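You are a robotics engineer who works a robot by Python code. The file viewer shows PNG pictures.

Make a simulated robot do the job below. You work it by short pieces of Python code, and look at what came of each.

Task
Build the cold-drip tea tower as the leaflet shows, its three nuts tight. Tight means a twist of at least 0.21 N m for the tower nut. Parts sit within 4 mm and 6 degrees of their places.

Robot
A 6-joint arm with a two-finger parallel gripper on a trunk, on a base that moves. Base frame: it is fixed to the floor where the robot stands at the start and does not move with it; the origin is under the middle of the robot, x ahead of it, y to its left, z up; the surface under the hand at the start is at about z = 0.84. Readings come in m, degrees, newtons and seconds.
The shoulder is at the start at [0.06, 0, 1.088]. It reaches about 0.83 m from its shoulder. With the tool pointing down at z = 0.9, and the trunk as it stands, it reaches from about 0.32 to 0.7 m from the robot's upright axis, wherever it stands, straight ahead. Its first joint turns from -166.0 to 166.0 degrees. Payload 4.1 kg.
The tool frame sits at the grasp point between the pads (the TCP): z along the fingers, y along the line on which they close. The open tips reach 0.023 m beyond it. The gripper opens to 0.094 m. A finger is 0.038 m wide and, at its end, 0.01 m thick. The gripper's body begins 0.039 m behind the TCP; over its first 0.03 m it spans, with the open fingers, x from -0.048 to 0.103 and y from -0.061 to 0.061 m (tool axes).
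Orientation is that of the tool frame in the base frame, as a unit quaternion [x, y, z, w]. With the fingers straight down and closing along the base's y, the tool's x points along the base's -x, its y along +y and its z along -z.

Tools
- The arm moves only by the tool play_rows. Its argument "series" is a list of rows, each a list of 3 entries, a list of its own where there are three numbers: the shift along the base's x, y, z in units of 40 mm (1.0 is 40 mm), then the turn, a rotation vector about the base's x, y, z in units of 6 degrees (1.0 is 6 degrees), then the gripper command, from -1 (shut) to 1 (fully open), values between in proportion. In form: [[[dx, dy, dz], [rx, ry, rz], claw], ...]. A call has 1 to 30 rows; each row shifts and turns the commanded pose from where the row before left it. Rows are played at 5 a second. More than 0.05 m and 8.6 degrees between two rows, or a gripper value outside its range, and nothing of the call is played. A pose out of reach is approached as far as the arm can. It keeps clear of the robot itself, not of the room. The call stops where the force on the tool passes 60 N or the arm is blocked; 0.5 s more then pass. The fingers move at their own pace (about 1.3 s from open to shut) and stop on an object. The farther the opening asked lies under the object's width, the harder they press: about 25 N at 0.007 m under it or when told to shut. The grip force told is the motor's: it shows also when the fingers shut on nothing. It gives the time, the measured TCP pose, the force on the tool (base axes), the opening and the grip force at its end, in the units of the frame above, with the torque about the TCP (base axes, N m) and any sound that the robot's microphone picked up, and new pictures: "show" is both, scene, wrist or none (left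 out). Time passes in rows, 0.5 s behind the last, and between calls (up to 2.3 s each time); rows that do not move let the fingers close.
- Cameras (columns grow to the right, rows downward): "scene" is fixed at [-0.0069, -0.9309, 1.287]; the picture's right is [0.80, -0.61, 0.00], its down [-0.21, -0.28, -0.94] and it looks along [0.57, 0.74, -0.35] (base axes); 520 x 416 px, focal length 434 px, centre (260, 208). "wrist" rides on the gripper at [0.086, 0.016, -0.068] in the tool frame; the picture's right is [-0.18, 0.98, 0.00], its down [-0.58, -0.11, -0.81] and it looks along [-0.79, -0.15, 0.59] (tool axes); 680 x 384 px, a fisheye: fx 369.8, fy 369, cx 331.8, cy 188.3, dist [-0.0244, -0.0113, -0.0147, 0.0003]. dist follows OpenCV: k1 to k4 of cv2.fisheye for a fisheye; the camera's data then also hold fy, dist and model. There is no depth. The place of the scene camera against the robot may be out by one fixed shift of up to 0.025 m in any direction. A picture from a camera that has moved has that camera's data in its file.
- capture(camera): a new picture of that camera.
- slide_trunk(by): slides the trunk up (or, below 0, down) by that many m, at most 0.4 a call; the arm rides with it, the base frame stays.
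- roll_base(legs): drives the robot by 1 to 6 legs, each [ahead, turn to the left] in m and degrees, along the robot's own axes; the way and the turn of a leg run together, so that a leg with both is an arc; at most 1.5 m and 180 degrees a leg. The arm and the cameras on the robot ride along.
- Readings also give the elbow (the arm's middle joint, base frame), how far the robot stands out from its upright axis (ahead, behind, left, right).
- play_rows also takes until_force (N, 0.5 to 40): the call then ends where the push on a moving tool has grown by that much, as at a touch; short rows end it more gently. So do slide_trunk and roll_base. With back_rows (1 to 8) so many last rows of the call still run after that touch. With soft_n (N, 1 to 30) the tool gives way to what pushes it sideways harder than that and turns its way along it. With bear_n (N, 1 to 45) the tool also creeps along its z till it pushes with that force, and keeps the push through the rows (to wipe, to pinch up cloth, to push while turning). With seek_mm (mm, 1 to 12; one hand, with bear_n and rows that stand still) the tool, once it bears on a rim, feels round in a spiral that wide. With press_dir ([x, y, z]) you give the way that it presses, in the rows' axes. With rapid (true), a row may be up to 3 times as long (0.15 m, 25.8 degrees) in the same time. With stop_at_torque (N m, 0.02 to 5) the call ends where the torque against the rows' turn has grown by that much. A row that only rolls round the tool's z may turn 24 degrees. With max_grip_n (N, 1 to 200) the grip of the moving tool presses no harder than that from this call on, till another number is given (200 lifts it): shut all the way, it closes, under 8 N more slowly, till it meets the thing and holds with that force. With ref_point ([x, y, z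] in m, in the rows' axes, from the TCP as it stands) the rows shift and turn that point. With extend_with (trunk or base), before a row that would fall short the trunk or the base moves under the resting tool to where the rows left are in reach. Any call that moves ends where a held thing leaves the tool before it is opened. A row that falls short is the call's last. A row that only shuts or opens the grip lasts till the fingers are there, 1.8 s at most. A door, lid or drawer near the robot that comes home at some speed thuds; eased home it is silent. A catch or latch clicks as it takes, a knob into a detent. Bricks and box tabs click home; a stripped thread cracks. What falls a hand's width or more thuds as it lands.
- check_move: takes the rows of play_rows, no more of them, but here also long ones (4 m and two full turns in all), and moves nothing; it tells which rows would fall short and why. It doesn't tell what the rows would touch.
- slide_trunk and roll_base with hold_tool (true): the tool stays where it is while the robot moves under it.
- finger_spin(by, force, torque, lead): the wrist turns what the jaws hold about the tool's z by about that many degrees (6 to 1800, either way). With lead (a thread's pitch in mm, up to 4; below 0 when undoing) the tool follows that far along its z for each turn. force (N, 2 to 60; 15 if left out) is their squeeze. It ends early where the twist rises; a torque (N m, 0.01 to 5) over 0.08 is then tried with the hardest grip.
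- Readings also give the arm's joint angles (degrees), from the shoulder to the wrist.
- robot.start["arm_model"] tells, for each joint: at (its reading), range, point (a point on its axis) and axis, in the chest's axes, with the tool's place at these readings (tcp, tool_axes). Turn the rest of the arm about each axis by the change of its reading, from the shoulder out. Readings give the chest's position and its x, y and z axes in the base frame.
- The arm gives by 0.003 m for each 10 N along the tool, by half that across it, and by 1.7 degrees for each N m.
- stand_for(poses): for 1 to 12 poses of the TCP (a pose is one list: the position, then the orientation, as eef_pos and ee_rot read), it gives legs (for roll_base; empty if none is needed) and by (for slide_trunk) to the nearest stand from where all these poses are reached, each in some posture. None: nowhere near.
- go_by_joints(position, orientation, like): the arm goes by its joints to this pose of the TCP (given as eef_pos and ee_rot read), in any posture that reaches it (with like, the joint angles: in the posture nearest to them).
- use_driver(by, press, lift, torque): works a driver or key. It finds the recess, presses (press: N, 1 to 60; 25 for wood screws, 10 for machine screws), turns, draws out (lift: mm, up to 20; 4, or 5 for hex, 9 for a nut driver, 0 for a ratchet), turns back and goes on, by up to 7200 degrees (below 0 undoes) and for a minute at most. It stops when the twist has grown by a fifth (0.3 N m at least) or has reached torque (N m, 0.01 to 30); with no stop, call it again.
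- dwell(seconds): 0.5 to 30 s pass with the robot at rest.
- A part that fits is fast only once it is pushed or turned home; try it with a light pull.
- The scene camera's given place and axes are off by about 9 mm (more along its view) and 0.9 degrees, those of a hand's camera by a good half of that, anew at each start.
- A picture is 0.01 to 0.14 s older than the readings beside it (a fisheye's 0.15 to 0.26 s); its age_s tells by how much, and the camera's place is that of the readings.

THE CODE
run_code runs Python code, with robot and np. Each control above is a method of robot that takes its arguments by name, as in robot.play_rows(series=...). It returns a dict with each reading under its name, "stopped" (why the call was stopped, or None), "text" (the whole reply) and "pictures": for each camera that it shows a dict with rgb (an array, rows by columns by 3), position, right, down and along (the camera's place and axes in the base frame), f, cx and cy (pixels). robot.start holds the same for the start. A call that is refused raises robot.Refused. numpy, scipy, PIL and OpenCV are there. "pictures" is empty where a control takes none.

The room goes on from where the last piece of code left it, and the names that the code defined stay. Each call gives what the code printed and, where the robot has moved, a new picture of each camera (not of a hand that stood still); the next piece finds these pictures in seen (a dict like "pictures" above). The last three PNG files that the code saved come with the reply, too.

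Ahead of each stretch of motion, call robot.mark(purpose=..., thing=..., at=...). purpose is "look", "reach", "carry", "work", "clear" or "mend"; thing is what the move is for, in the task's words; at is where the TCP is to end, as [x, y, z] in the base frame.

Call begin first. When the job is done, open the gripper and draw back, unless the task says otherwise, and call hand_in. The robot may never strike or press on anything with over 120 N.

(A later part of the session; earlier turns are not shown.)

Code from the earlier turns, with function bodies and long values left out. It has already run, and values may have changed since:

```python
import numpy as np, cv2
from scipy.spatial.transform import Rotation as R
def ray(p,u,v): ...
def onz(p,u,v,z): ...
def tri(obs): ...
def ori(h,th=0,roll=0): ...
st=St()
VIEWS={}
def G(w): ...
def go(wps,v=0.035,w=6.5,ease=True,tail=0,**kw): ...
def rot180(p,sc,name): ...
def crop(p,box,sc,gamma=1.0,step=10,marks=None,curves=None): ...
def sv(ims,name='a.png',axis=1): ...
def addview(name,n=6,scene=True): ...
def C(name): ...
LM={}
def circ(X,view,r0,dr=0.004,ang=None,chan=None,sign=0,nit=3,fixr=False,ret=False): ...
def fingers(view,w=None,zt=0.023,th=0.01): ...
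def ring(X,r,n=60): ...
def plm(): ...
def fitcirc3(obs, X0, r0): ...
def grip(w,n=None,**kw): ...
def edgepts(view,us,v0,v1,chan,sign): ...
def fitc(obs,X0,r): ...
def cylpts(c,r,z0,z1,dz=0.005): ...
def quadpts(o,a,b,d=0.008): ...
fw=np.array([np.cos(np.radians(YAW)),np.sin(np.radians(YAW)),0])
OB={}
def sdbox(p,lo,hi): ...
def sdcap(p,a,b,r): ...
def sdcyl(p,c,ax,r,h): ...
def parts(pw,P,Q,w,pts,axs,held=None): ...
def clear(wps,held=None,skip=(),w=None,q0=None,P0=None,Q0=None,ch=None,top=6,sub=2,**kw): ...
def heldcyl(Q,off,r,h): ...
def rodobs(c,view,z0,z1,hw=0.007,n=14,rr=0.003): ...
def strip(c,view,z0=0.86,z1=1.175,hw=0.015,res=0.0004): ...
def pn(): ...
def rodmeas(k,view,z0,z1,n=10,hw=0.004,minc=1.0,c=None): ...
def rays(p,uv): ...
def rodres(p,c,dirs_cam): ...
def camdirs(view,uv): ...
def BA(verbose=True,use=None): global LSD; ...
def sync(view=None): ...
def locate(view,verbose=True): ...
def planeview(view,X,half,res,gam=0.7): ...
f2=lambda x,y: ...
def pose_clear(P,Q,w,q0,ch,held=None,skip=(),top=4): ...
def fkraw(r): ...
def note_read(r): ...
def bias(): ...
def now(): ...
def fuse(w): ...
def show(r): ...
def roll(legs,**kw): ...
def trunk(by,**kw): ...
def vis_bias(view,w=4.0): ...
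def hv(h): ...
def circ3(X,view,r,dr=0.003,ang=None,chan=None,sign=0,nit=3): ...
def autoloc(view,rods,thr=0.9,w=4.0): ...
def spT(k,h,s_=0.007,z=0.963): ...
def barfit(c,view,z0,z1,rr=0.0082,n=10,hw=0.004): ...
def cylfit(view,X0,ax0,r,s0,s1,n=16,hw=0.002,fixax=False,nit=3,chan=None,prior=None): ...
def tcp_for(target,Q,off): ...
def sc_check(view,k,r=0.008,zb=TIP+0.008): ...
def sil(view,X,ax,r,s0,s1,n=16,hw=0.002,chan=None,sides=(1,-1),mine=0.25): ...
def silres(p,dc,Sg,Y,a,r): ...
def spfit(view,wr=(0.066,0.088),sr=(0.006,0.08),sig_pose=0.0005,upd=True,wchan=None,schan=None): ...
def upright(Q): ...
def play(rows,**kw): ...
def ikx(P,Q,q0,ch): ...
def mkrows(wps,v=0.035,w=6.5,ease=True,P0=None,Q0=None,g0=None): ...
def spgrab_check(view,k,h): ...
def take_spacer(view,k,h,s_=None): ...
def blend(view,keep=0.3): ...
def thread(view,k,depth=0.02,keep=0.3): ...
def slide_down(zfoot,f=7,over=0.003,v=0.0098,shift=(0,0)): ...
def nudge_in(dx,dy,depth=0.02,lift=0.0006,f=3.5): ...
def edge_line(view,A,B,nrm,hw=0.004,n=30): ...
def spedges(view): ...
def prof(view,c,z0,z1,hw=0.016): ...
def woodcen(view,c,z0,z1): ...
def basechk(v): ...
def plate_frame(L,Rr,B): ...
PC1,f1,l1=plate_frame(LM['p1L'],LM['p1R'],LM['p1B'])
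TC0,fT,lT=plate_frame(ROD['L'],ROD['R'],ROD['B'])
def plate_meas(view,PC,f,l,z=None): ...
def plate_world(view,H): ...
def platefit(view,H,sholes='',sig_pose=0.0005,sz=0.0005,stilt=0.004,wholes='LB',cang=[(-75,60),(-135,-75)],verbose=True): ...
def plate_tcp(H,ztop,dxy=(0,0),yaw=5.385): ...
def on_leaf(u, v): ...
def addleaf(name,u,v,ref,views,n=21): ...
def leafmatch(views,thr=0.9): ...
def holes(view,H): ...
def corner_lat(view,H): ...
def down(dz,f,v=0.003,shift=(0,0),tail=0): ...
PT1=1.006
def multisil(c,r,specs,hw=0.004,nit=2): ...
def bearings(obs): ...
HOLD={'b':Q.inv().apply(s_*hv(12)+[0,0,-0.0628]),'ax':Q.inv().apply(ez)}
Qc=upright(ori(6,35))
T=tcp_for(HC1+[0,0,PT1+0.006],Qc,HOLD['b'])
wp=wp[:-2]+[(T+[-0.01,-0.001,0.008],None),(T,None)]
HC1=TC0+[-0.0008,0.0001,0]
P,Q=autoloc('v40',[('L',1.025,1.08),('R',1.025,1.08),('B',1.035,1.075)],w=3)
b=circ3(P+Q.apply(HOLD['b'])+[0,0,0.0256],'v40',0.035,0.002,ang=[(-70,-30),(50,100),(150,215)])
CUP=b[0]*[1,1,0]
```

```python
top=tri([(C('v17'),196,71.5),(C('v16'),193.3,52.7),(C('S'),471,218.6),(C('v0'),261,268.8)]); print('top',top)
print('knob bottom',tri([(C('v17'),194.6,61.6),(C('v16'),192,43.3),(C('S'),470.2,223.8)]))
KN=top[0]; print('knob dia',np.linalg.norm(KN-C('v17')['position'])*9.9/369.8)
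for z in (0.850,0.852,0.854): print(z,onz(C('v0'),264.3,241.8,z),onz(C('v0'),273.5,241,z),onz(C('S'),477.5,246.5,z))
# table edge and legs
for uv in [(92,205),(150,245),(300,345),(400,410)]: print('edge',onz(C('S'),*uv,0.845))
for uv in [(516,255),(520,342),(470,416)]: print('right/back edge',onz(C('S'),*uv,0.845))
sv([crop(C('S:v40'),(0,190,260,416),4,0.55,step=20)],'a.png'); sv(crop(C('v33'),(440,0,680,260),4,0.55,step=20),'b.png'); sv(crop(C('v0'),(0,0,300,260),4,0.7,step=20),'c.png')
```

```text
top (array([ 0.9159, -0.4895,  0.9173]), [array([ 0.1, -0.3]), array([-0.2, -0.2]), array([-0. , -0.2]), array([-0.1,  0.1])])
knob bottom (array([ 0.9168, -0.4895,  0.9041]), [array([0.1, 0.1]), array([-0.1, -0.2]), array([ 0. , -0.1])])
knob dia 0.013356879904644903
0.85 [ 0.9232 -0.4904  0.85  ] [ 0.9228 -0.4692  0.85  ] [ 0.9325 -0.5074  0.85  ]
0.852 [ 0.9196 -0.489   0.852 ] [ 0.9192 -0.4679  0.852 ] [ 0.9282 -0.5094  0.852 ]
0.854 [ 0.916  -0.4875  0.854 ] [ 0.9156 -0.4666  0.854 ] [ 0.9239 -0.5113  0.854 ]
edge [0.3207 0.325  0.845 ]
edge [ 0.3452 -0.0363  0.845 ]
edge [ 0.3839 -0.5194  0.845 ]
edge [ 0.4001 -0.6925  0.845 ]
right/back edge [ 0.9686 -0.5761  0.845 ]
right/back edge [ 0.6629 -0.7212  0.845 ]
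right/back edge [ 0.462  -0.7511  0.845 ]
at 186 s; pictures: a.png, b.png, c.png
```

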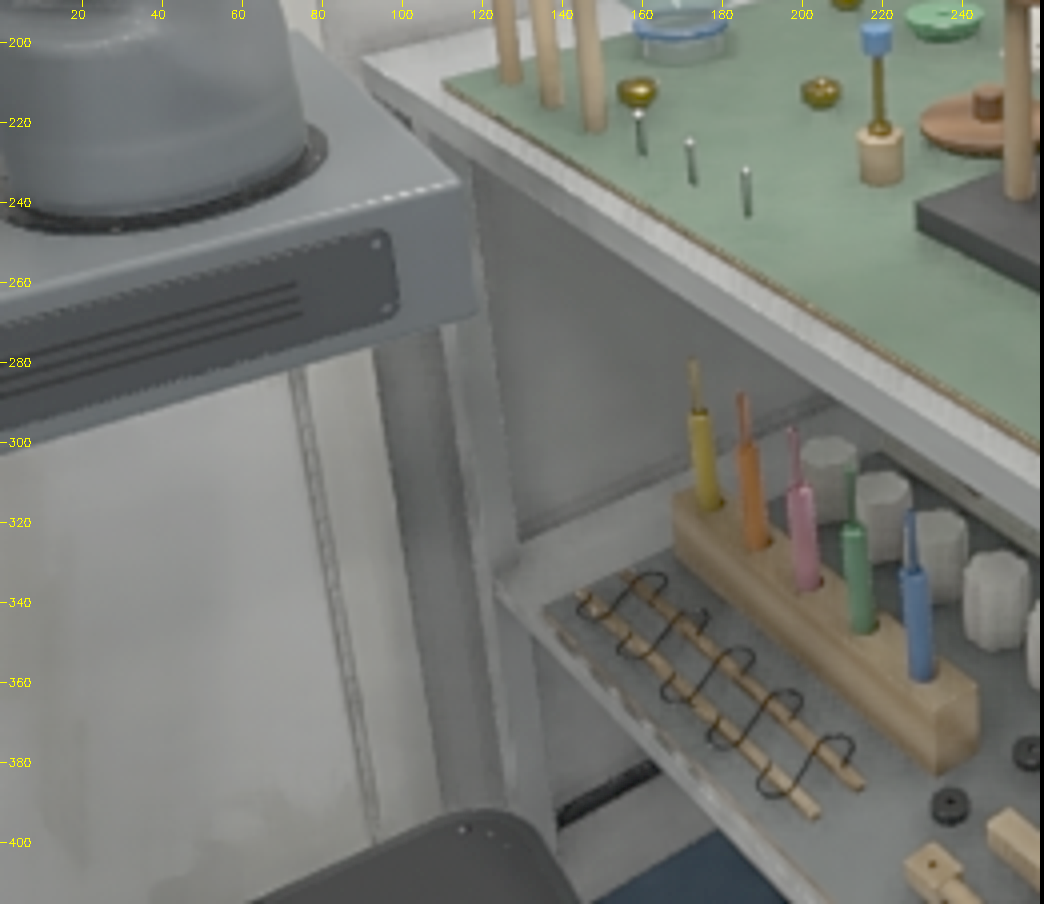

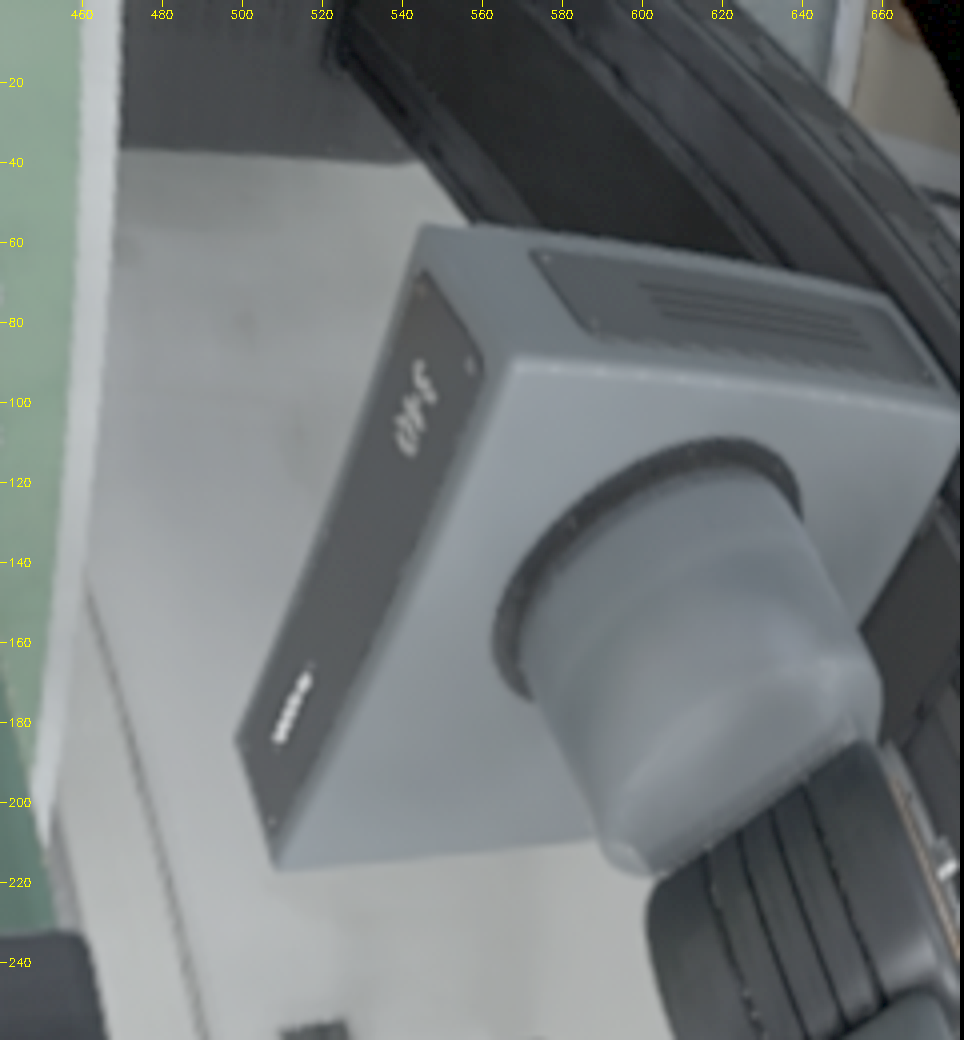

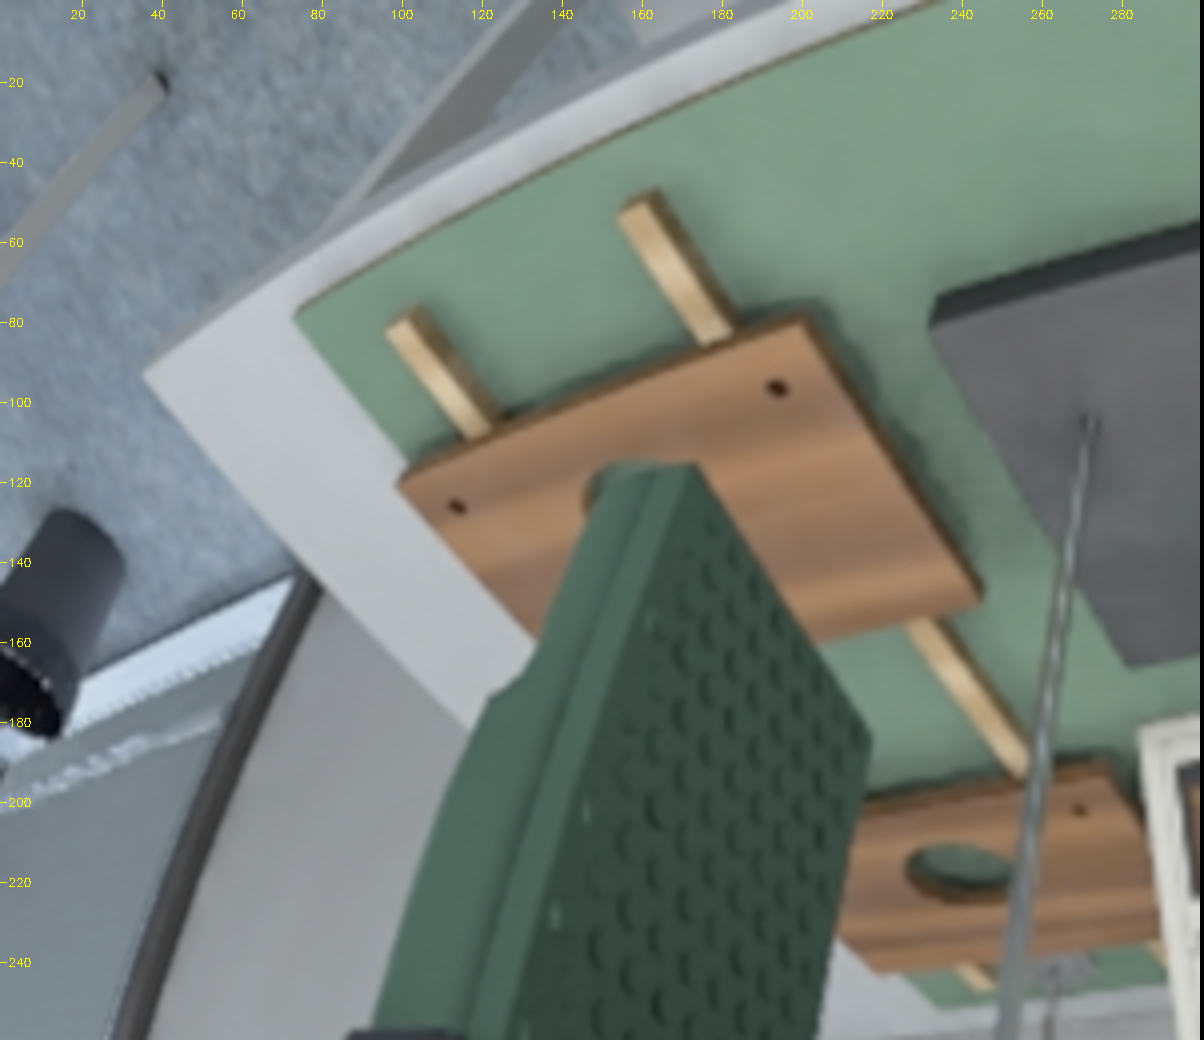

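```python
S=C('S')
def onvert(p,uv,xy):
    o,d=ray(p,*uv); t=((np.array(xy)-o[:2])@d[:2])/(d[:2]@d[:2]); return o+t*d
for inset in (0.0,0.03):
    # leg's front right edge, on the plane inset behind the table's front edge
    def onplane(uv,p=S,ins=inset):
        o,d=ray(p,*uv); p0=np.array([0.343,0,0])+ins*fw; return o+d*((p0-o)@fw)/(d@fw)
    print(inset,[np.round(onplane(uv),3) for uv in [(111,240),(124,335),(130,395),(165,375),(203,416)]])
    print('  v0 leg',[np.round(onplane(uv,C('v0')),3) for uv in [(82,55),(128,0)]])
for z in (0.2,0.25,0.3):
    print(z,'base top',[np.round(onz(S,*uv,z)[:2],3) for uv in [(62,416),(110,394),(120,392),(130,396),(146,416)]], [np.round(onz(C('v33'),*uv,z)[:2],3) for uv in [(470,36.5),(540,40)]])
print('platform',tri([(C('v33'),568,89),(S,114,235)]),tri([(C('v33'),545,56),(S,118,268)]))
print('floor things',[np.round(onz(C('v0'),*uv,0),2) for uv in [(40,20),(17,128)]], 'table FR corner',onz(C('v0'),35,93,0.845))
print([np.round(onz(C('v30'),*f2(x,y),0),2) for x,y in [(55,560),(0,720),(290,520)]])
```

```text
0.0 [array([0.325, 0.197, 0.778]), array([0.325, 0.198, 0.462]), array([0.323, 0.217, 0.216]), array([ 0.347, -0.042,  0.469]), array([ 0.363, -0.214,  0.461])]
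  v0 leg [array([ 0.396, -0.574,  0.861]), array([ 0.397, -0.582,  0.694])]
0.03 [array([0.347, 0.277, 0.742]), array([0.347, 0.278, 0.404]), array([0.345, 0.298, 0.141]), array([0.371, 0.02 , 0.411]), array([ 0.388, -0.164,  0.403])]
  v0 leg [array([ 0.436, -0.678,  0.755]), array([ 0.437, -0.688,  0.538])]
0.2 base top [array([0.125, 0.279]), array([0.276, 0.279]), array([0.306, 0.268]), array([0.326, 0.231]), array([0.335, 0.121])] [array([0.113, 0.253]), array([-0.161,  0.248])]
0.25 base top [array([0.12 , 0.223]), array([0.264, 0.223]), array([0.292, 0.213]), array([0.311, 0.177]), array([0.32 , 0.072])] [array([0.133, 0.223]), array([-0.128,  0.219])]
0.3 base top [array([0.114, 0.167]), array([0.251, 0.167]), array([0.278, 0.157]), array([0.296, 0.123]), array([0.305, 0.023])] [array([0.152, 0.194]), array([-0.095,  0.19 ])]
platform (array([ 0.247 , -0.1037,  0.92  ]), [array([0.6, 1. ]), array([0.5, 0.5])]) (array([ 0.2462, -0.1021,  0.8446]), [array([0.3, 0.4]), array([0.3, 0.2])])
floor things [array([ 0.44, -1.54,  0.  ]), array([ 0.94, -2.27,  0.  ])] table FR corner [ 0.4228 -0.7328  0.845 ]
[array([-0.94,  0.23,  0.  ]), array([-0.93, -0.27,  0.  ]), array([-0.25,  0.38,  0.  ])]
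at 186 s; pictures: none, as the robot has not moved
```

```python
OB['cup']=cylpts(CUP,0.028,PT1,1.071)
st.P,st.Q=(st.P+now()[0])/2,R.concatenate([st.Q,now()[1]]).mean()
wp=[(st.P+[-0.03,-0.003,0.028],None,G(0.074)),((0.465,-0.30,1.11),ori(4,30),G(0.06)),((0.47,-0.43,1.11),ori(0,22),G(0.04))]
q=clear(wp,g0=G(0.074),top=5)
def simroll(legs,x,y,h,P,Q,q,z=1.088):
    for d,t in legs:
        for i in range(8):
            h+=t/16; x+=d/8*np.cos(np.radians(h)); y+=d/8*np.sin(np.radians(h)); h+=t/16
            if i%4==3: q=pose_clear(P,Q,0.04,q,(np.array([x,y,z]),h),top=2); print('     base',round(x,3),round(y,3),round(h,1))
    return q
legs=[[0,-82],[0.39,0],[0,90]]
q=simroll(legs,0.0697,0.0004,0,np.array(wp[-1][0]),wp[-1][1],q)
chB=(np.array([0.124,-0.386,1.088]),8)
pose_clear([0.918,-0.4895,0.939],ori(-5,45),0.03,[10,60,0,50,0,20,0],chB)
pose_clear([0.572,-0.2705,1.088],ori(8,45),0.016,[-10,20,0,110,0,20,0],chB,skip=['cup'])
pose_clear([0.572,-0.2705,1.175],ori(8,45),0.016,[-10,20,0,110,0,20,0],chB,skip=['cup'])
pose_clear([0.685,0.11,0.886],ori(40,25),0.075,[-30,50,0,60,0,30,0],chB,skip=['glid'])
pose_clear([0.385,0.207,0.97],ori(40,0),0.036,[-60,50,0,60,0,30,0],chB,skip=['sp1'])
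pose_clear([0.752,-0.494,0.878],ori(95,0),0.056,[10,50,0,60,0,70,-100],chB,skip=['plate2'])
print(tri([(C('S'),243.5,100),(C('v38'),594,56)]), tri([(C('v2'),*f2(132,603)),(C('v38'),*f2(176,657)),(C('v1'),*f2(125,496))]))
```

```text
12 rows; ik err 0 q end [ 57.6  28.4   0.   80.   21.2  61.1 -66.2] max dq [3.8 5.  0.  7.3 3.5 3.7 2.4] min [ 40.    8.1   0.   80.   21.2  36.1 -78.8] max [ 57.6  28.4   0.  111.   44.6  61.1 -66.2]
   [('rail', 'cup', 6, 0), ('body', 'cup', 6, 0), ('fing', 'cup', 8, 2), ('fing', 'shelf1', 13, 0), ('fing', 'rodL', 19, 2)]
[ 0.47 -0.43  1.11] [ 0. 22.] [ 12.6  23.6   0.   87.1  20.9  57.6 -63.1] 0.0 wrist [ 0.4  -0.43  1.27] [(62, 'fing', 'rodR'), (64, 'body', 'rodR')]
     base 0.07 0.0 -41.0
[ 0.47 -0.43  1.11] [ 0. 22.] [-33.3  25.    0.   85.1  19.7  56.6 -57.7] 0.0 wrist [ 0.4  -0.43  1.27] [(62, 'fing', 'rodR'), (64, 'body', 'rodR')]
     base 0.07 0.0 -82.0
[ 0.47 -0.43  1.11] [ 0. 22.] [-51.2  -0.6   0.  118.6  16.   43.9 -40.6] 0.0 wrist [ 0.4  -0.43  1.27] [(62, 'fing', 'rodR'), (64, 'body', 'rodR')]
     base 0.097 -0.193 -82.0
[ 0.47 -0.43  1.11] [ 0. 22.] [-85.2 -14.5   0.  132.3  -1.9  40.2   4.4] 0.0 wrist [ 0.4  -0.43  1.27] [(62, 'fing', 'rodR'), (64, 'body', 'rodR')]
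     base 0.124 -0.386 -82.0
[ 0.47 -0.43  1.11] [ 0. 22.] [-35.  -22.6   0.  138.8   1.1  41.8  -2.7] 0.0 wrist [ 0.4  -0.43  1.27] [(62, 'fing', 'rodR'), (64, 'body', 'rodR')]
     base 0.124 -0.386 -37.0
[ 0.47 -0.43  1.11] [ 0. 22.] [ 21.4 -23.7   0.  139.6   7.3  42.9 -17.8] 0.0 wrist [ 0.4  -0.43  1.27] [(62, 'fing', 'rodR'), (64, 'body', 'rodR')]
     base 0.124 -0.386 8.0
[ 0.918 -0.49   0.939] [-5. 45.] [ 17.4  66.2   0.   50.1   9.6  19.  -12.2] 0.0 wrist [ 0.79 -0.48  1.06] [(33, 'cam', 'plate2'), (47, 'brk', 'plate2'), (48, 'wrist', 'leaflet'), (57, 'cam', 'leaflet')]
[ 0.572 -0.27   1.088] [ 8. 45.] [-10.7  -6.9   0.  137.  -54.6   9.3  61.9] 0.0 wrist [ 0.45 -0.29  1.21] [(27, 'body', 'rodR'), (28, 'fing', 'rodB'), (30, 'body', 'rodL'), (40, 'flange', 'rodR')]
[ 0.572 -0.27   1.175] [ 8. 45.] [-10.7 -14.8   0.  127.9 -19.2  23.6  25.4] 0.0 wrist [ 0.45 -0.29  1.3 ] [(32, 'fing', 'rodB'), (38, 'body', 'rodR'), (42, 'body', 'rodL'), (52, 'fing', 'rodR')]
[0.685 0.11  0.886] [40. 25.] [-36.7  70.1   0.   45.6  -3.1  39.4   6.7] 0.0 wrist [0.63 0.06 1.05] [(20, 'fing', 'leaflet'), (27, 'fing', 'nut2'), (27, 'rail', 'leaflet'), (35, 'body', 'leaflet')]
[0.385 0.207 0.97 ] [40.  0.] [-63.   59.3   0.   48.7  -0.   72.   31. ] 0.0 wrist [0.38 0.21 1.15] [(15, 'fing', 'sp2'), (34, 'body', 'sp2'), (37, 'rail', 'sp2'), (40, 'fing', 'bowl')]
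[ 0.752 -0.494  0.878] [95.  0.] [  19.6   58.4    0.    67.    -0.    54.6 -106.6] 0.0 wrist [ 0.75 -0.49  1.06] [(58, 'body', 'leaflet'), (71, 'fore', 'rodR'), (74, 'flange', 'leaflet'), (76, 'wrist', 'leaflet')]
(array([ 0.2944, -0.4004,  1.1729]), [array([-43.2,  29.6]), array([ 468.6, -280.6])]) (array([0.9282, 0.4205, 0.834 ]), [array([0.9, 0.3]), array([ 0.1, -0.1]), array([-0.8, -0.1])])
at 186 s; pictures: none, as the robot has not moved
```

```python
sv([crop(C('v12'),(570,0,680,260),4,0.7,step=20),crop(C('v21'),(490,0,680,260),4,0.7,step=20)],'a.png')
sv([crop(C('v30'),(520,0,680,200),6,0.45,step=20),crop(C('v32'),(520,0,680,200),6,0.45,step=20)],'b.png')
sv(crop(C('S'),(0,100,130,416),4,0.6,step=20),'c.png')
```

```text
at 186 s; pictures: a.png, b.png, c.png
```

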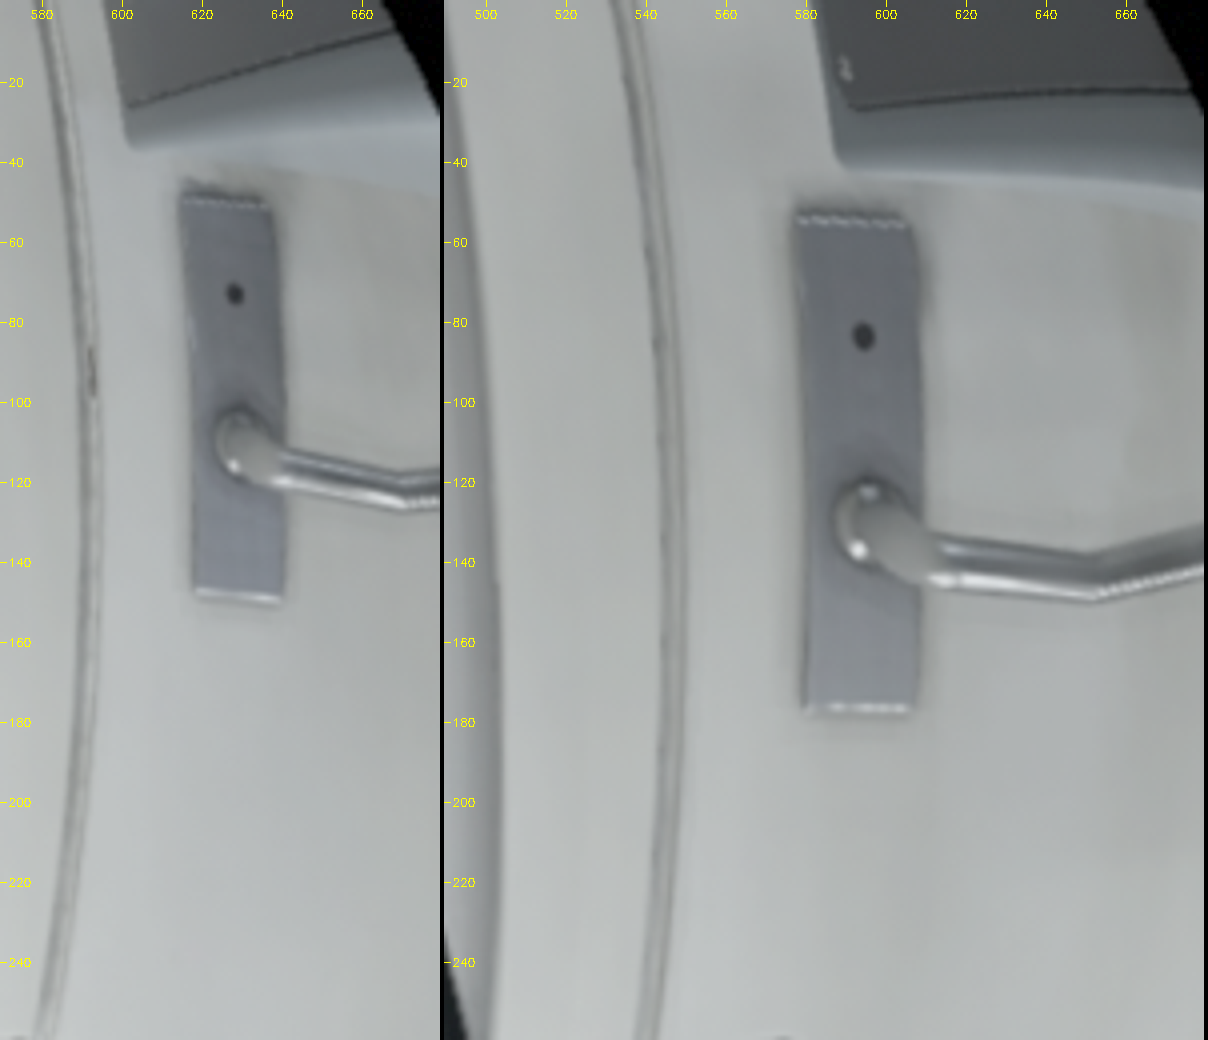

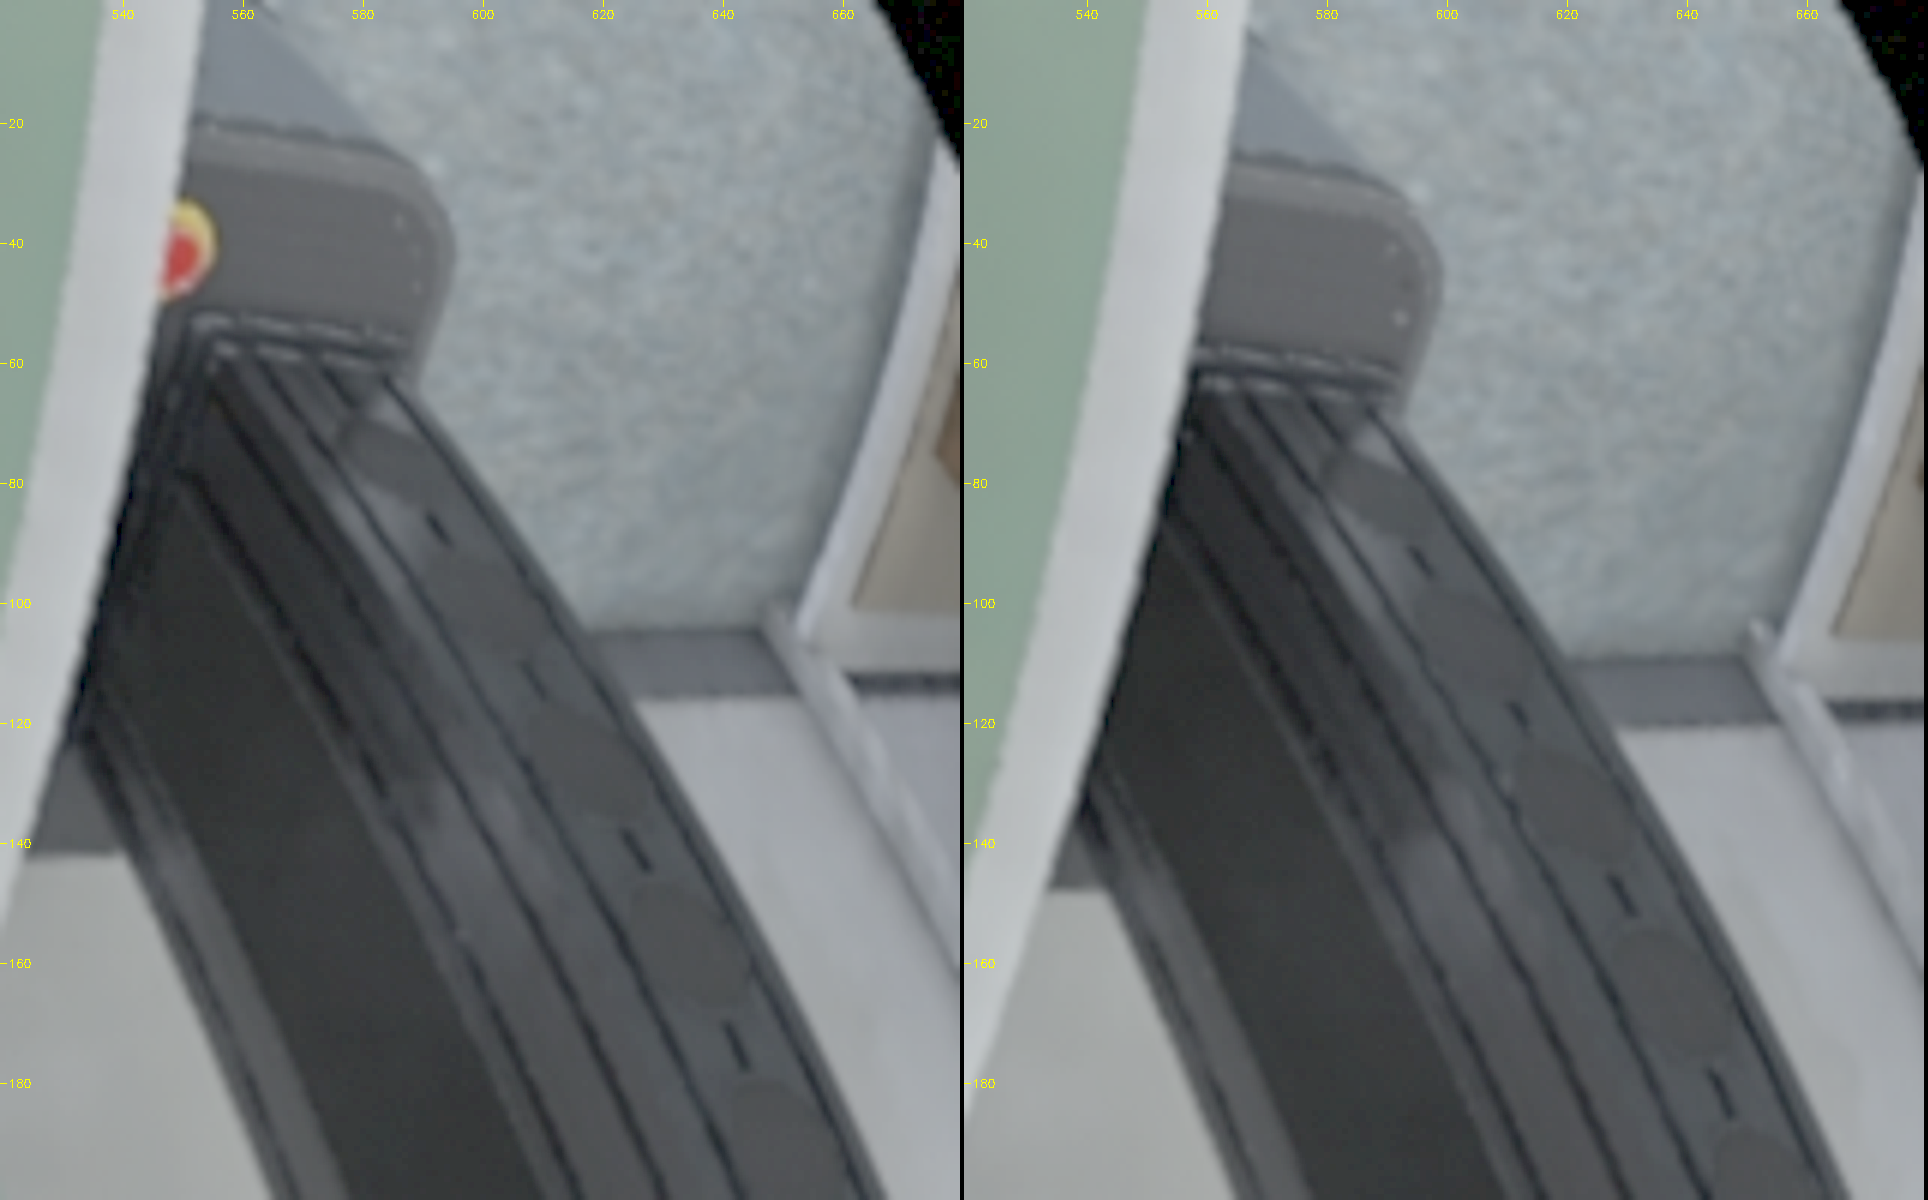

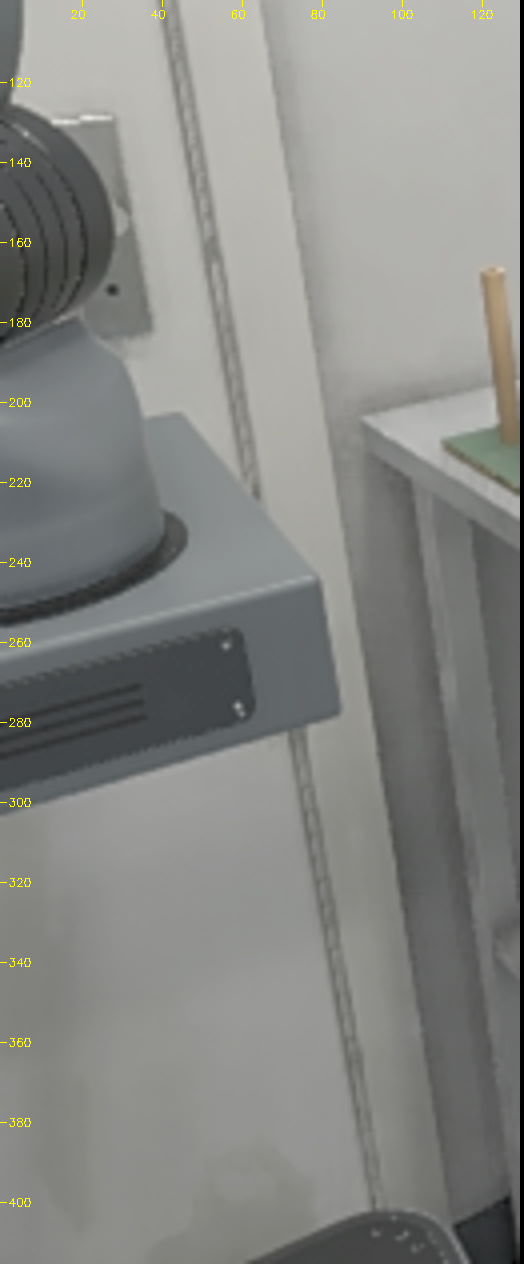

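```python
print('keyhole',tri([(C('v12'),628,73),(C('v21'),594.3,83.6),(C('S'),27.7,172)]))
print('floor line',[np.round(onz(C('v30'),*uv,0),3) for uv in [(620,105),(645,104)]])
for z in (0.22,0.25,0.28):
    pts=[onz(C('v30'),*uv,z)[:2]-[0.0697,0.0004] for uv in [(555,23),(575,25),(586,28),(592,33),(595,41),(594,50),(590,60)]]
    pf=[onz(C('S'),*uv,z)[:2] for uv in [(62,415),(90,403),(98,401.5),(106,403.5),(111,408),(116,416)]]
    print(z,np.round(pts,3).tolist(),'max r',np.round(np.linalg.norm(pts,axis=1).max(),3)); print('   front',np.round(pf,3).tolist(),np.round(np.linalg.norm(pf,axis=1).max(),3))
print('stand_for',robot.stand_for(poses=[[0.918,-0.4895,0.939]+list(ori(-5,45).as_quat()),[0.572,-0.2705,1.088]+list(ori(8,45).as_quat()),[0.752,-0.494,0.878]+list(ori(95,0).as_quat())])['text'])
```

```text
keyhole (array([0.1738, 0.3468, 0.9652]), [array([-0.3, -0. ]), array([0. , 0.5]), array([-0.1,  0.3])])
floor line [array([-0.695,  0.256, -0.   ]), array([-0.879,  0.235,  0.   ])]
0.22 [[-0.107, -0.209], [-0.175, -0.212], [-0.217, -0.209], [-0.245, -0.197], [-0.266, -0.172], [-0.274, -0.141], [-0.271, -0.103]] max r 0.317
   front [[0.124, 0.26], [0.207, 0.257], [0.23, 0.248], [0.247, 0.225], [0.254, 0.197], [0.256, 0.156]] 0.338
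0.25 [[-0.085, -0.224], [-0.151, -0.228], [-0.191, -0.225], [-0.218, -0.213], [-0.238, -0.189], [-0.246, -0.159], [-0.244, -0.123]] max r 0.305
   front [[0.121, 0.227], [0.202, 0.224], [0.223, 0.215], [0.241, 0.192], [0.247, 0.165], [0.248, 0.126]] 0.31
0.28 [[-0.064, -0.24], [-0.127, -0.243], [-0.166, -0.24], [-0.191, -0.228], [-0.211, -0.206], [-0.218, -0.177], [-0.216, -0.142]] max r 0.298
   front [[0.117, 0.193], [0.196, 0.19], [0.217, 0.182], [0.234, 0.159], [0.24, 0.133], [0.241, 0.095]] 0.283
stand_for legs: [[0.0, -82.9], [0.6047, 0.0], [0.0, 82.9]]
by: 0.0
at 186 s; pictures: scene, wrist
```

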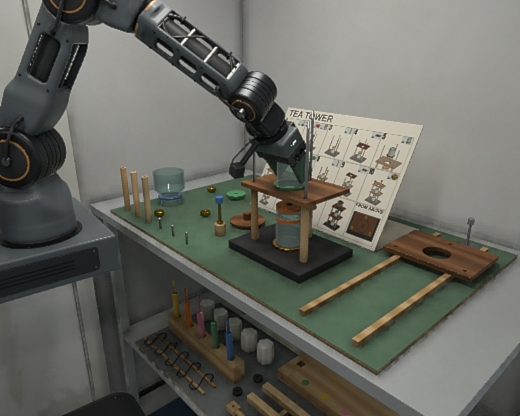

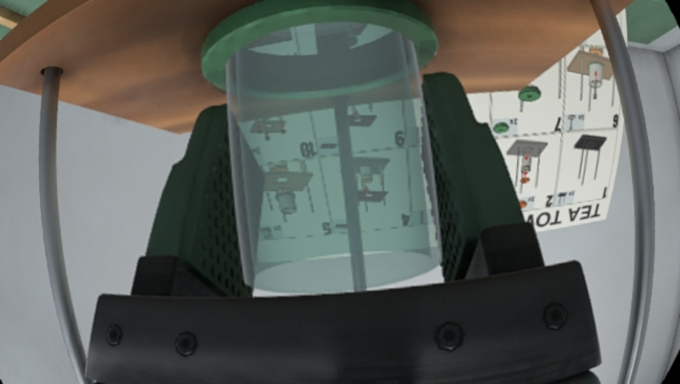

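```python
import inspect
from PIL import Image
s=robot.capture(camera='scene')['pictures']['scene']['rgb']; w=robot.capture(camera='wrist')['pictures']['wrist']['rgb']
Image.fromarray(s).resize((1040,832),Image.LANCZOS).save('a.png'); Image.fromarray(w[::-1,::-1]).resize((1360,768),Image.LANCZOS).save('b.png')
print(list(VIEWS.keys()))
print({k:np.round(v,4) for k,v in LM.items()})
```

```text
['v0', 'v1', 'v2', 'v3', 'g_carafe', 'v4', 'v5', 'v6', 'v7', 'v8', 'v9', 'g_olid', 'v10', 'v11', 'v12', 'g_sp6', 'v13', 'v14', 'v15', 'v16', 'v17', 'v18', 'g_sp5', 'v19', 'v20', 'v21', 'g_sp4', 'v22', 'v23', 'v24', 'v25', 'v26', 'v27', 'v28', 'v29', 'v30', 'v31', 'g_pl1', 'v32', 'v33', 'v34', 'v35', 'v36', 'v37', 'v38', 'g_cup', 'v39', 'v40']
{'lf0': array([ 0.7852, -0.024 ,  1.0256]), 'lf1': array([ 0.7233, -0.2422,  0.8842]), 'lf2': array([ 0.724 , -0.1601,  0.8978]), 'lf3': array([ 0.7429, -0.2678,  0.9142]), 'lf4': array([ 0.7377, -0.2388,  0.9098]), 'lf5': array([ 0.7626, -0.0799,  0.9775]), 'lf6': array([ 0.8232, -0.2613,  1.0532]), 'lf7': array([ 0.7211, -0.281 ,  0.8745]), 'lf8': array([ 0.8203, -0.2317,  1.053 ]), 'lf9': array([ 0.8233, -0.051 ,  1.0865]), 'lf10': array([ 0.7376, -0.1412,  0.9253]), 'lf11': array([ 0.7823, -0.1282,  1.004 ]), 'lf12': array([0.7871, 0.0053, 1.0332]), 'lf13': array([ 0.7304, -0.0613,  0.9252]), 'lf14': array([ 0.7836, -0.2611,  0.9856]), 'lf15': array([ 0.8068, -0.0848,  1.0528]), 'lf16': array([ 0.8342, -0.209 ,  1.0808]), 'lf17': array([ 0.83  , -0.1284,  1.0893]), 'lf18': array([ 0.8002, -0.1846,  1.026 ]), 'lf19': array([ 0.7934, -0.214 ,  1.009 ]), 'lf20': array([ 0.793 , -0.1048,  1.026 ]), 'lf21': array([ 0.7959, -0.1487,  1.0242]), 'lf22': array([ 0.7458, -0.2096,  0.9285]), 'lf23': array([ 0.7887, -0.0689,  1.0241]), 'lf24': array([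 0.7593, -0.2365,  0.9475]), 'lf25': array([ 0.8076, -0.2647,  1.0261]), 'lf26': array([ 0.7515, -0.1547,  0.9474]), 'lf27': array([ 0.7558, -0.1869,  0.9491]), 'lf28': array([ 0.7629, -0.2661,  0.9489]), 'lf29': array([ 0.7122, -0.0223,  0.9001]), 'lfb0': array([0.8111, 0.0356, 1.0788]), 'lfb1': array([0.767 , 0.0315, 1.0028]), 'lfb2': array([0.7247, 0.0247, 0.9293]), 'lfb3': array([0.8231, 0.0124, 1.0957]), 'lfb5': array([ 0.755 , -0.326 ,  0.9268]), 'lfb6': array([ 0.7804, -0.3287,  0.9691]), 'green': array([0.6824, 0.1078, 0.8663]), 'orange': array([0.7643, 0.2478, 0.865 ]), 'sp6': array([ 0.4127, -0.0908,  0.9743]), 'sp5': array([ 0.4071, -0.0316,  0.9747]), 'sp4': array([0.4017, 0.028 , 0.9743]), 'sp3': array([0.3959, 0.0875, 0.9743]), 'sp2': array([0.3848, 0.1607, 0.975 ]), 'p1L': array([ 0.5065, -0.4429,  0.8709]), 'p1R': array([ 0.5204, -0.5921,  0.8709]), 'p1B': array([ 0.6101, -0.5086,  0.8709]), 'ring': array([ 0.5704, -0.2711,  0.8756]), 'rodL': array([ 0.5287, -0.1997,  1.    ]), 'rodR': array([ 0.5427, -0.3488,  1.    ]), 'rodB': array([ 0.6321, -0.2654,  1.    ]), 'lfc0': array([ 0.8144, -0.3327,  1.0271]), 'lfc1': array([ 0.8317, -0.3312,  1.0573]), 'lfc2': array([ 0.8502, -0.3573,  1.0849]), 'lfc3': array([ 0.7844, -0.3332,  0.9753]), 'lfc4': array([ 0.8053, -0.3611,  1.0072]), 'lfc5': array([ 0.7997, -0.2972,  1.0071]), 'lfc6': array([ 0.8438, -0.2932,  1.0842]), 'lfc7': array([ 0.7594, -0.3202,  0.9346]), 'lfc8': array([ 0.7628, -0.357 ,  0.9346]), 'lfc9': array([ 0.773 , -0.336 ,  0.9554]), 'lft0': array([0.8272, 0.0177, 1.1039]), 'lft1': array([ 0.8293, -0.007 ,  1.1038]), 'lft2': array([ 0.8327, -0.0421,  1.104 ]), 'lft3': array([ 0.8353, -0.0718,  1.1039]), 'lft4': array([ 0.8381, -0.1018,  1.104 ]), 'lft5': array([ 0.8397, -0.1216,  1.1038]), 'lfh0':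 array([ 0.7465, -0.0095,  0.9612]), 'lfh1': array([ 0.7618, -0.0866,  0.9749]), 'lfh2': array([ 0.7309, -0.0593,  0.9264]), 'lfh3': array([ 0.7288, -0.0343,  0.9264]), 'lfh4': array([ 0.7126, -0.0127,  0.9022]), 'lfh5': array([0.7383, 0.0096, 0.9497]), 'lfh6': array([ 0.7446, -0.0346,  0.9541])}
at 186 s; pictures: a.png, b.png
```

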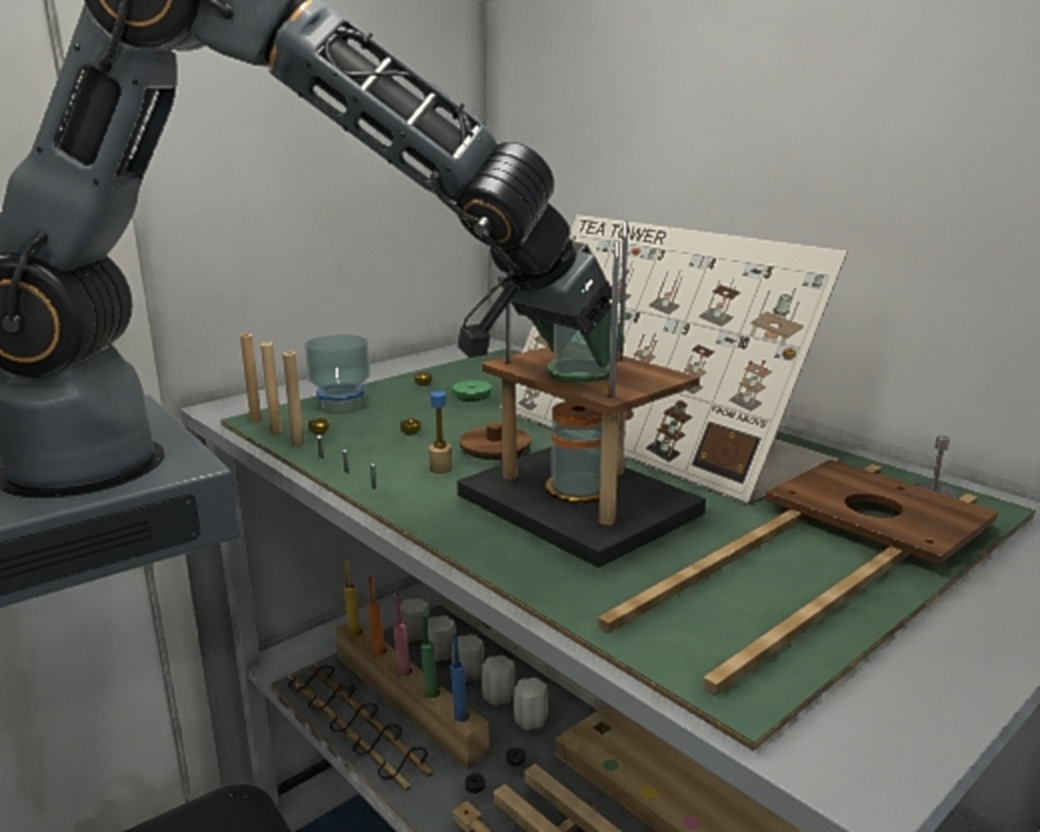

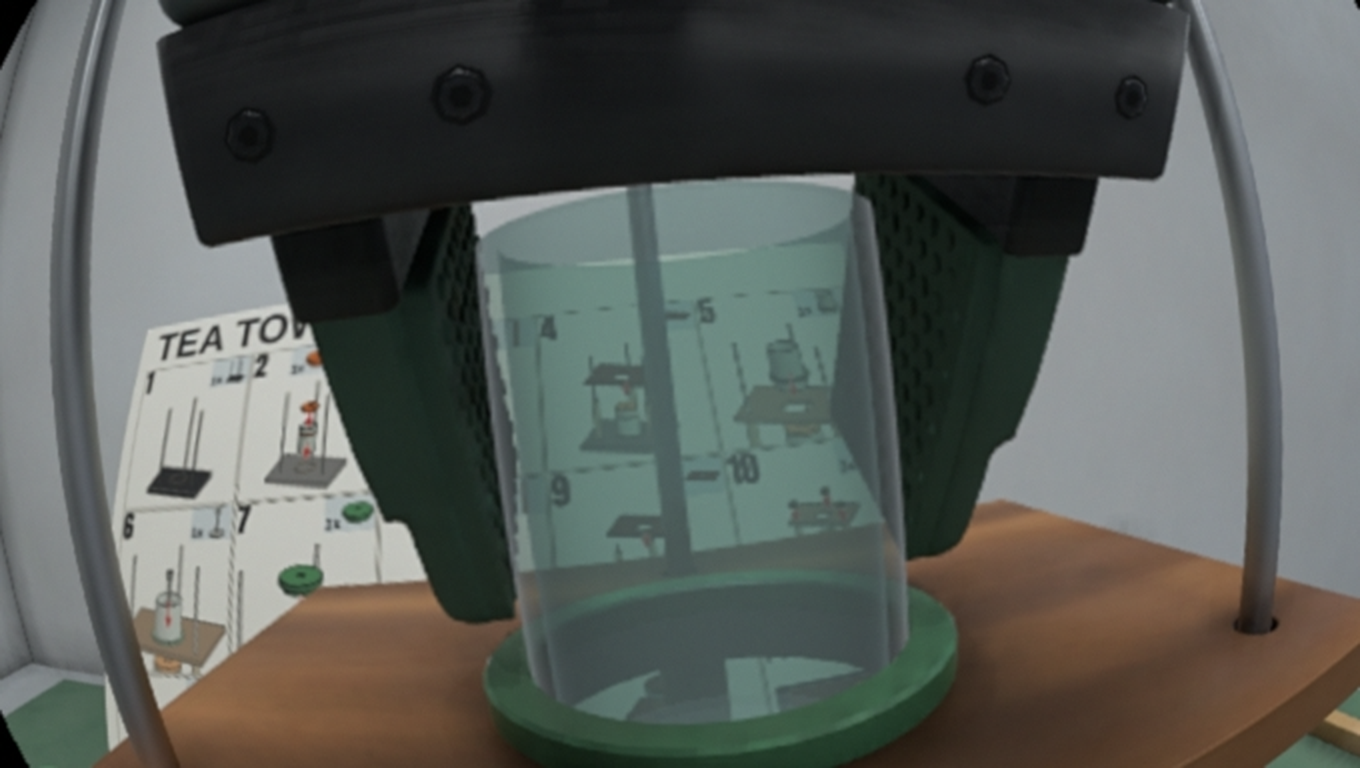

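```python
q=clear(wp,g0=G(0.074),top=8)
legs=[[0.06,-88],[0.335,0],[0.012,96]]
q2=simroll(legs,0.0697,0.0004,0,np.array([0.47,-0.43,1.11]),ori(0,22),q)
print({k:(np.round(v[:,:3].min(0),3),np.round(v[:,:3].max(0),3)) for k,v in OB.items()})
```

```text
12 rows; ik err 0 q end [ 57.6  28.4   0.   80.   21.2  61.1 -66.2] max dq [3.8 5.  0.  7.3 3.5 3.7 2.4] min [ 40.    8.1   0.   80.   21.2  36.1 -78.8] max [ 57.6  28.4   0.  111.   44.6  61.1 -66.2]
   [('rail', 'cup', 6, 0), ('body', 'cup', 6, 0), ('fing', 'cup', 8, 2), ('fing', 'shelf1', 13, 0), ('fing', 'rodL', 19, 2), ('rail', 'rodL', 19, 2), ('fing', 'rodR', 19, 0), ('rail', 'rodR', 20, 0)]
[ 0.47 -0.43  1.11] [ 0. 22.] [ 11.1  19.    0.   93.8  21.7  56.1 -65.5] 0.0 wrist [ 0.4  -0.43  1.27] [(62, 'fing', 'rodR'), (64, 'body', 'rodR')]
     base 0.097 -0.011 -44.0
[ 0.47 -0.43  1.11] [ 0. 22.] [-39.4  16.    0.   98.1  20.6  52.9 -59.3] 0.0 wrist [ 0.4  -0.43  1.27] [(62, 'fing', 'rodR'), (64, 'body', 'rodR')]
     base 0.109 -0.037 -88.0
[ 0.47 -0.43  1.11] [ 0. 22.] [-58.1  -3.5   0.  121.7  15.8  43.5 -39.7] 0.0 wrist [ 0.4  -0.43  1.27] [(62, 'fing', 'rodR'), (64, 'body', 'rodR')]
     base 0.115 -0.205 -88.0
[ 0.47 -0.43  1.11] [ 0. 22.] [-88.4 -12.7   0.  130.7  -0.3  39.9   0.6] 0.0 wrist [ 0.4  -0.43  1.27] [(62, 'fing', 'rodR'), (64, 'body', 'rodR')]
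     base 0.12 -0.372 -88.0
[ 0.47 -0.43  1.11] [ 0. 22.] [-36.6 -21.9   0.  138.3   1.9  41.7  -4.6] 0.0 wrist [ 0.4  -0.43  1.27] [(62, 'fing', 'rodR'), (64, 'body', 'rodR')]
     base 0.123 -0.377 -40.0
[ 0.47 -0.43  1.11] [ 0. 22.] [ 23.4 -24.3   0.  140.    8.3  43.3 -20.4] 0.0 wrist [ 0.4  -0.43  1.27] [(62, 'fing', 'rodR'), (64, 'body', 'rodR')]
     base 0.129 -0.379 8.0
{'rodL': (array([ 0.529, -0.2  ,  0.87 ]), array([ 0.529, -0.2  ,  1.155])), 'rodR': (array([ 0.543, -0.349,  0.87 ]), array([ 0.543, -0.349,  1.155])), 'rodB': (array([ 0.632, -0.265,  0.87 ]), array([ 0.632, -0.265,  1.155])), 'sp3': (array([0.388, 0.079, 0.849]), array([0.404, 0.095, 0.975])), 'sp2': (array([0.382, 0.139, 0.849]), array([0.398, 0.154, 0.975])), 'sp1': (array([0.376, 0.198, 0.849]), array([0.393, 0.214, 0.975])), 'bowl': (array([0.461, 0.142, 0.89 ]), array([0.549, 0.23 , 0.95 ])), 'valve': (array([ 0.492, -0.103,  0.849]), array([ 0.514, -0.081,  0.948])), 'wlid': (array([ 0.547, -0.125,  0.849]), array([ 0.641, -0.031,  0.882])), 'leaflet': (array([ 0.683, -0.391,  0.85 ]), array([0.872, 0.048, 1.118])), 'base': (array([ 0.475, -0.389,  0.87 ]), array([ 0.665, -0.155,  0.87 ])), 'carafe': (array([ 0.541, -0.301,  0.87 ]), array([ 0.6  , -0.241,  0.965])), 'nut1': (array([0.521, 0.021, 0.849]), array([0.547, 0.047, 0.866])), 'nut2': (array([0.642, 0.19 , 0.849]), array([0.668, 0.216, 0.866])), 'nut3': (array([0.423, 0.098, 0.849]), array([0.449, 0.124, 0.866])), 'spR': (array([ 0.535, -0.356,  0.87 ]), array([ 0.551, -0.341,  0.996])), 'spL': (array([ 0.521, -0.207,  0.87 ]), array([ 0.537, -0.192,  0.996])), 'spB': (array([ 0.624, -0.273,  0.87 ]), array([ 0.64 , -0.258,  0.996])), 'plate2': (array([ 0.727, -0.59 ,  0.871]), array([ 0.879, -0.388,  0.871])), 'shelf1': (array([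 0.507, -0.371,  0.996]), array([ 0.659, -0.169,  1.006])), 'glid': (array([0.653, 0.079, 0.848]), array([0.711, 0.137, 0.866])), 'cup': (array([ 0.543, -0.299,  1.006]), array([ 0.598, -0.243,  1.071]))}
at 186 s; pictures: none, as the robot has not moved
```

```python
robot.mark(purpose='clear',thing='green-collar cup',at=[0.47,-0.43,1.11])
grip(0.074)
r=go(wp,v=0.03)
pn()
addview('v41'); rot180(C('v41'),2,'a.png')
```

```text
t 186.7 stop None P [0.5687, -0.271, 1.049] err mm [-0.2 -0.3  0.2] hth [ 6.13 34.98 -0.01] F [0.0, -0.3, 0.7] M [-0.02, 0.02, -0.01] w 0.0743 gf 0.1 q [39.8, 21.5, 0.0, 105.0, 44.5, 36.1, -78.7] chest [0.0696, 0.0018, 1.0887]
   > mean force: [-0.19, 0.33, 0.34]
   > joints allow a turn about the tool's z of: [250.0, -90.0]
t 189.5 stop None P [0.4715, -0.4304, 1.1096] err mm [ 1.5 -0.4 -0.4] hth [-0.07 22.26  0.25] F [0.6, 0.4, 1.0] M [0.03, -0.01, 0.02] w 0.0405 gf 0.2 q [57.5, 28.3, 0.0, 80.1, 21.4, 61.2, -66.1] chest [0.0697, 0.0016, 1.0887]
   > joints allow a turn about the tool's z of: [230.0, -100.0]
   now [ 0.4711 -0.4302  1.1095] [-0.06 22.2   0.24] d mm [ 1.1 -0.2 -0.5]
at 190 s; pictures: scene, wrist, a.png
```

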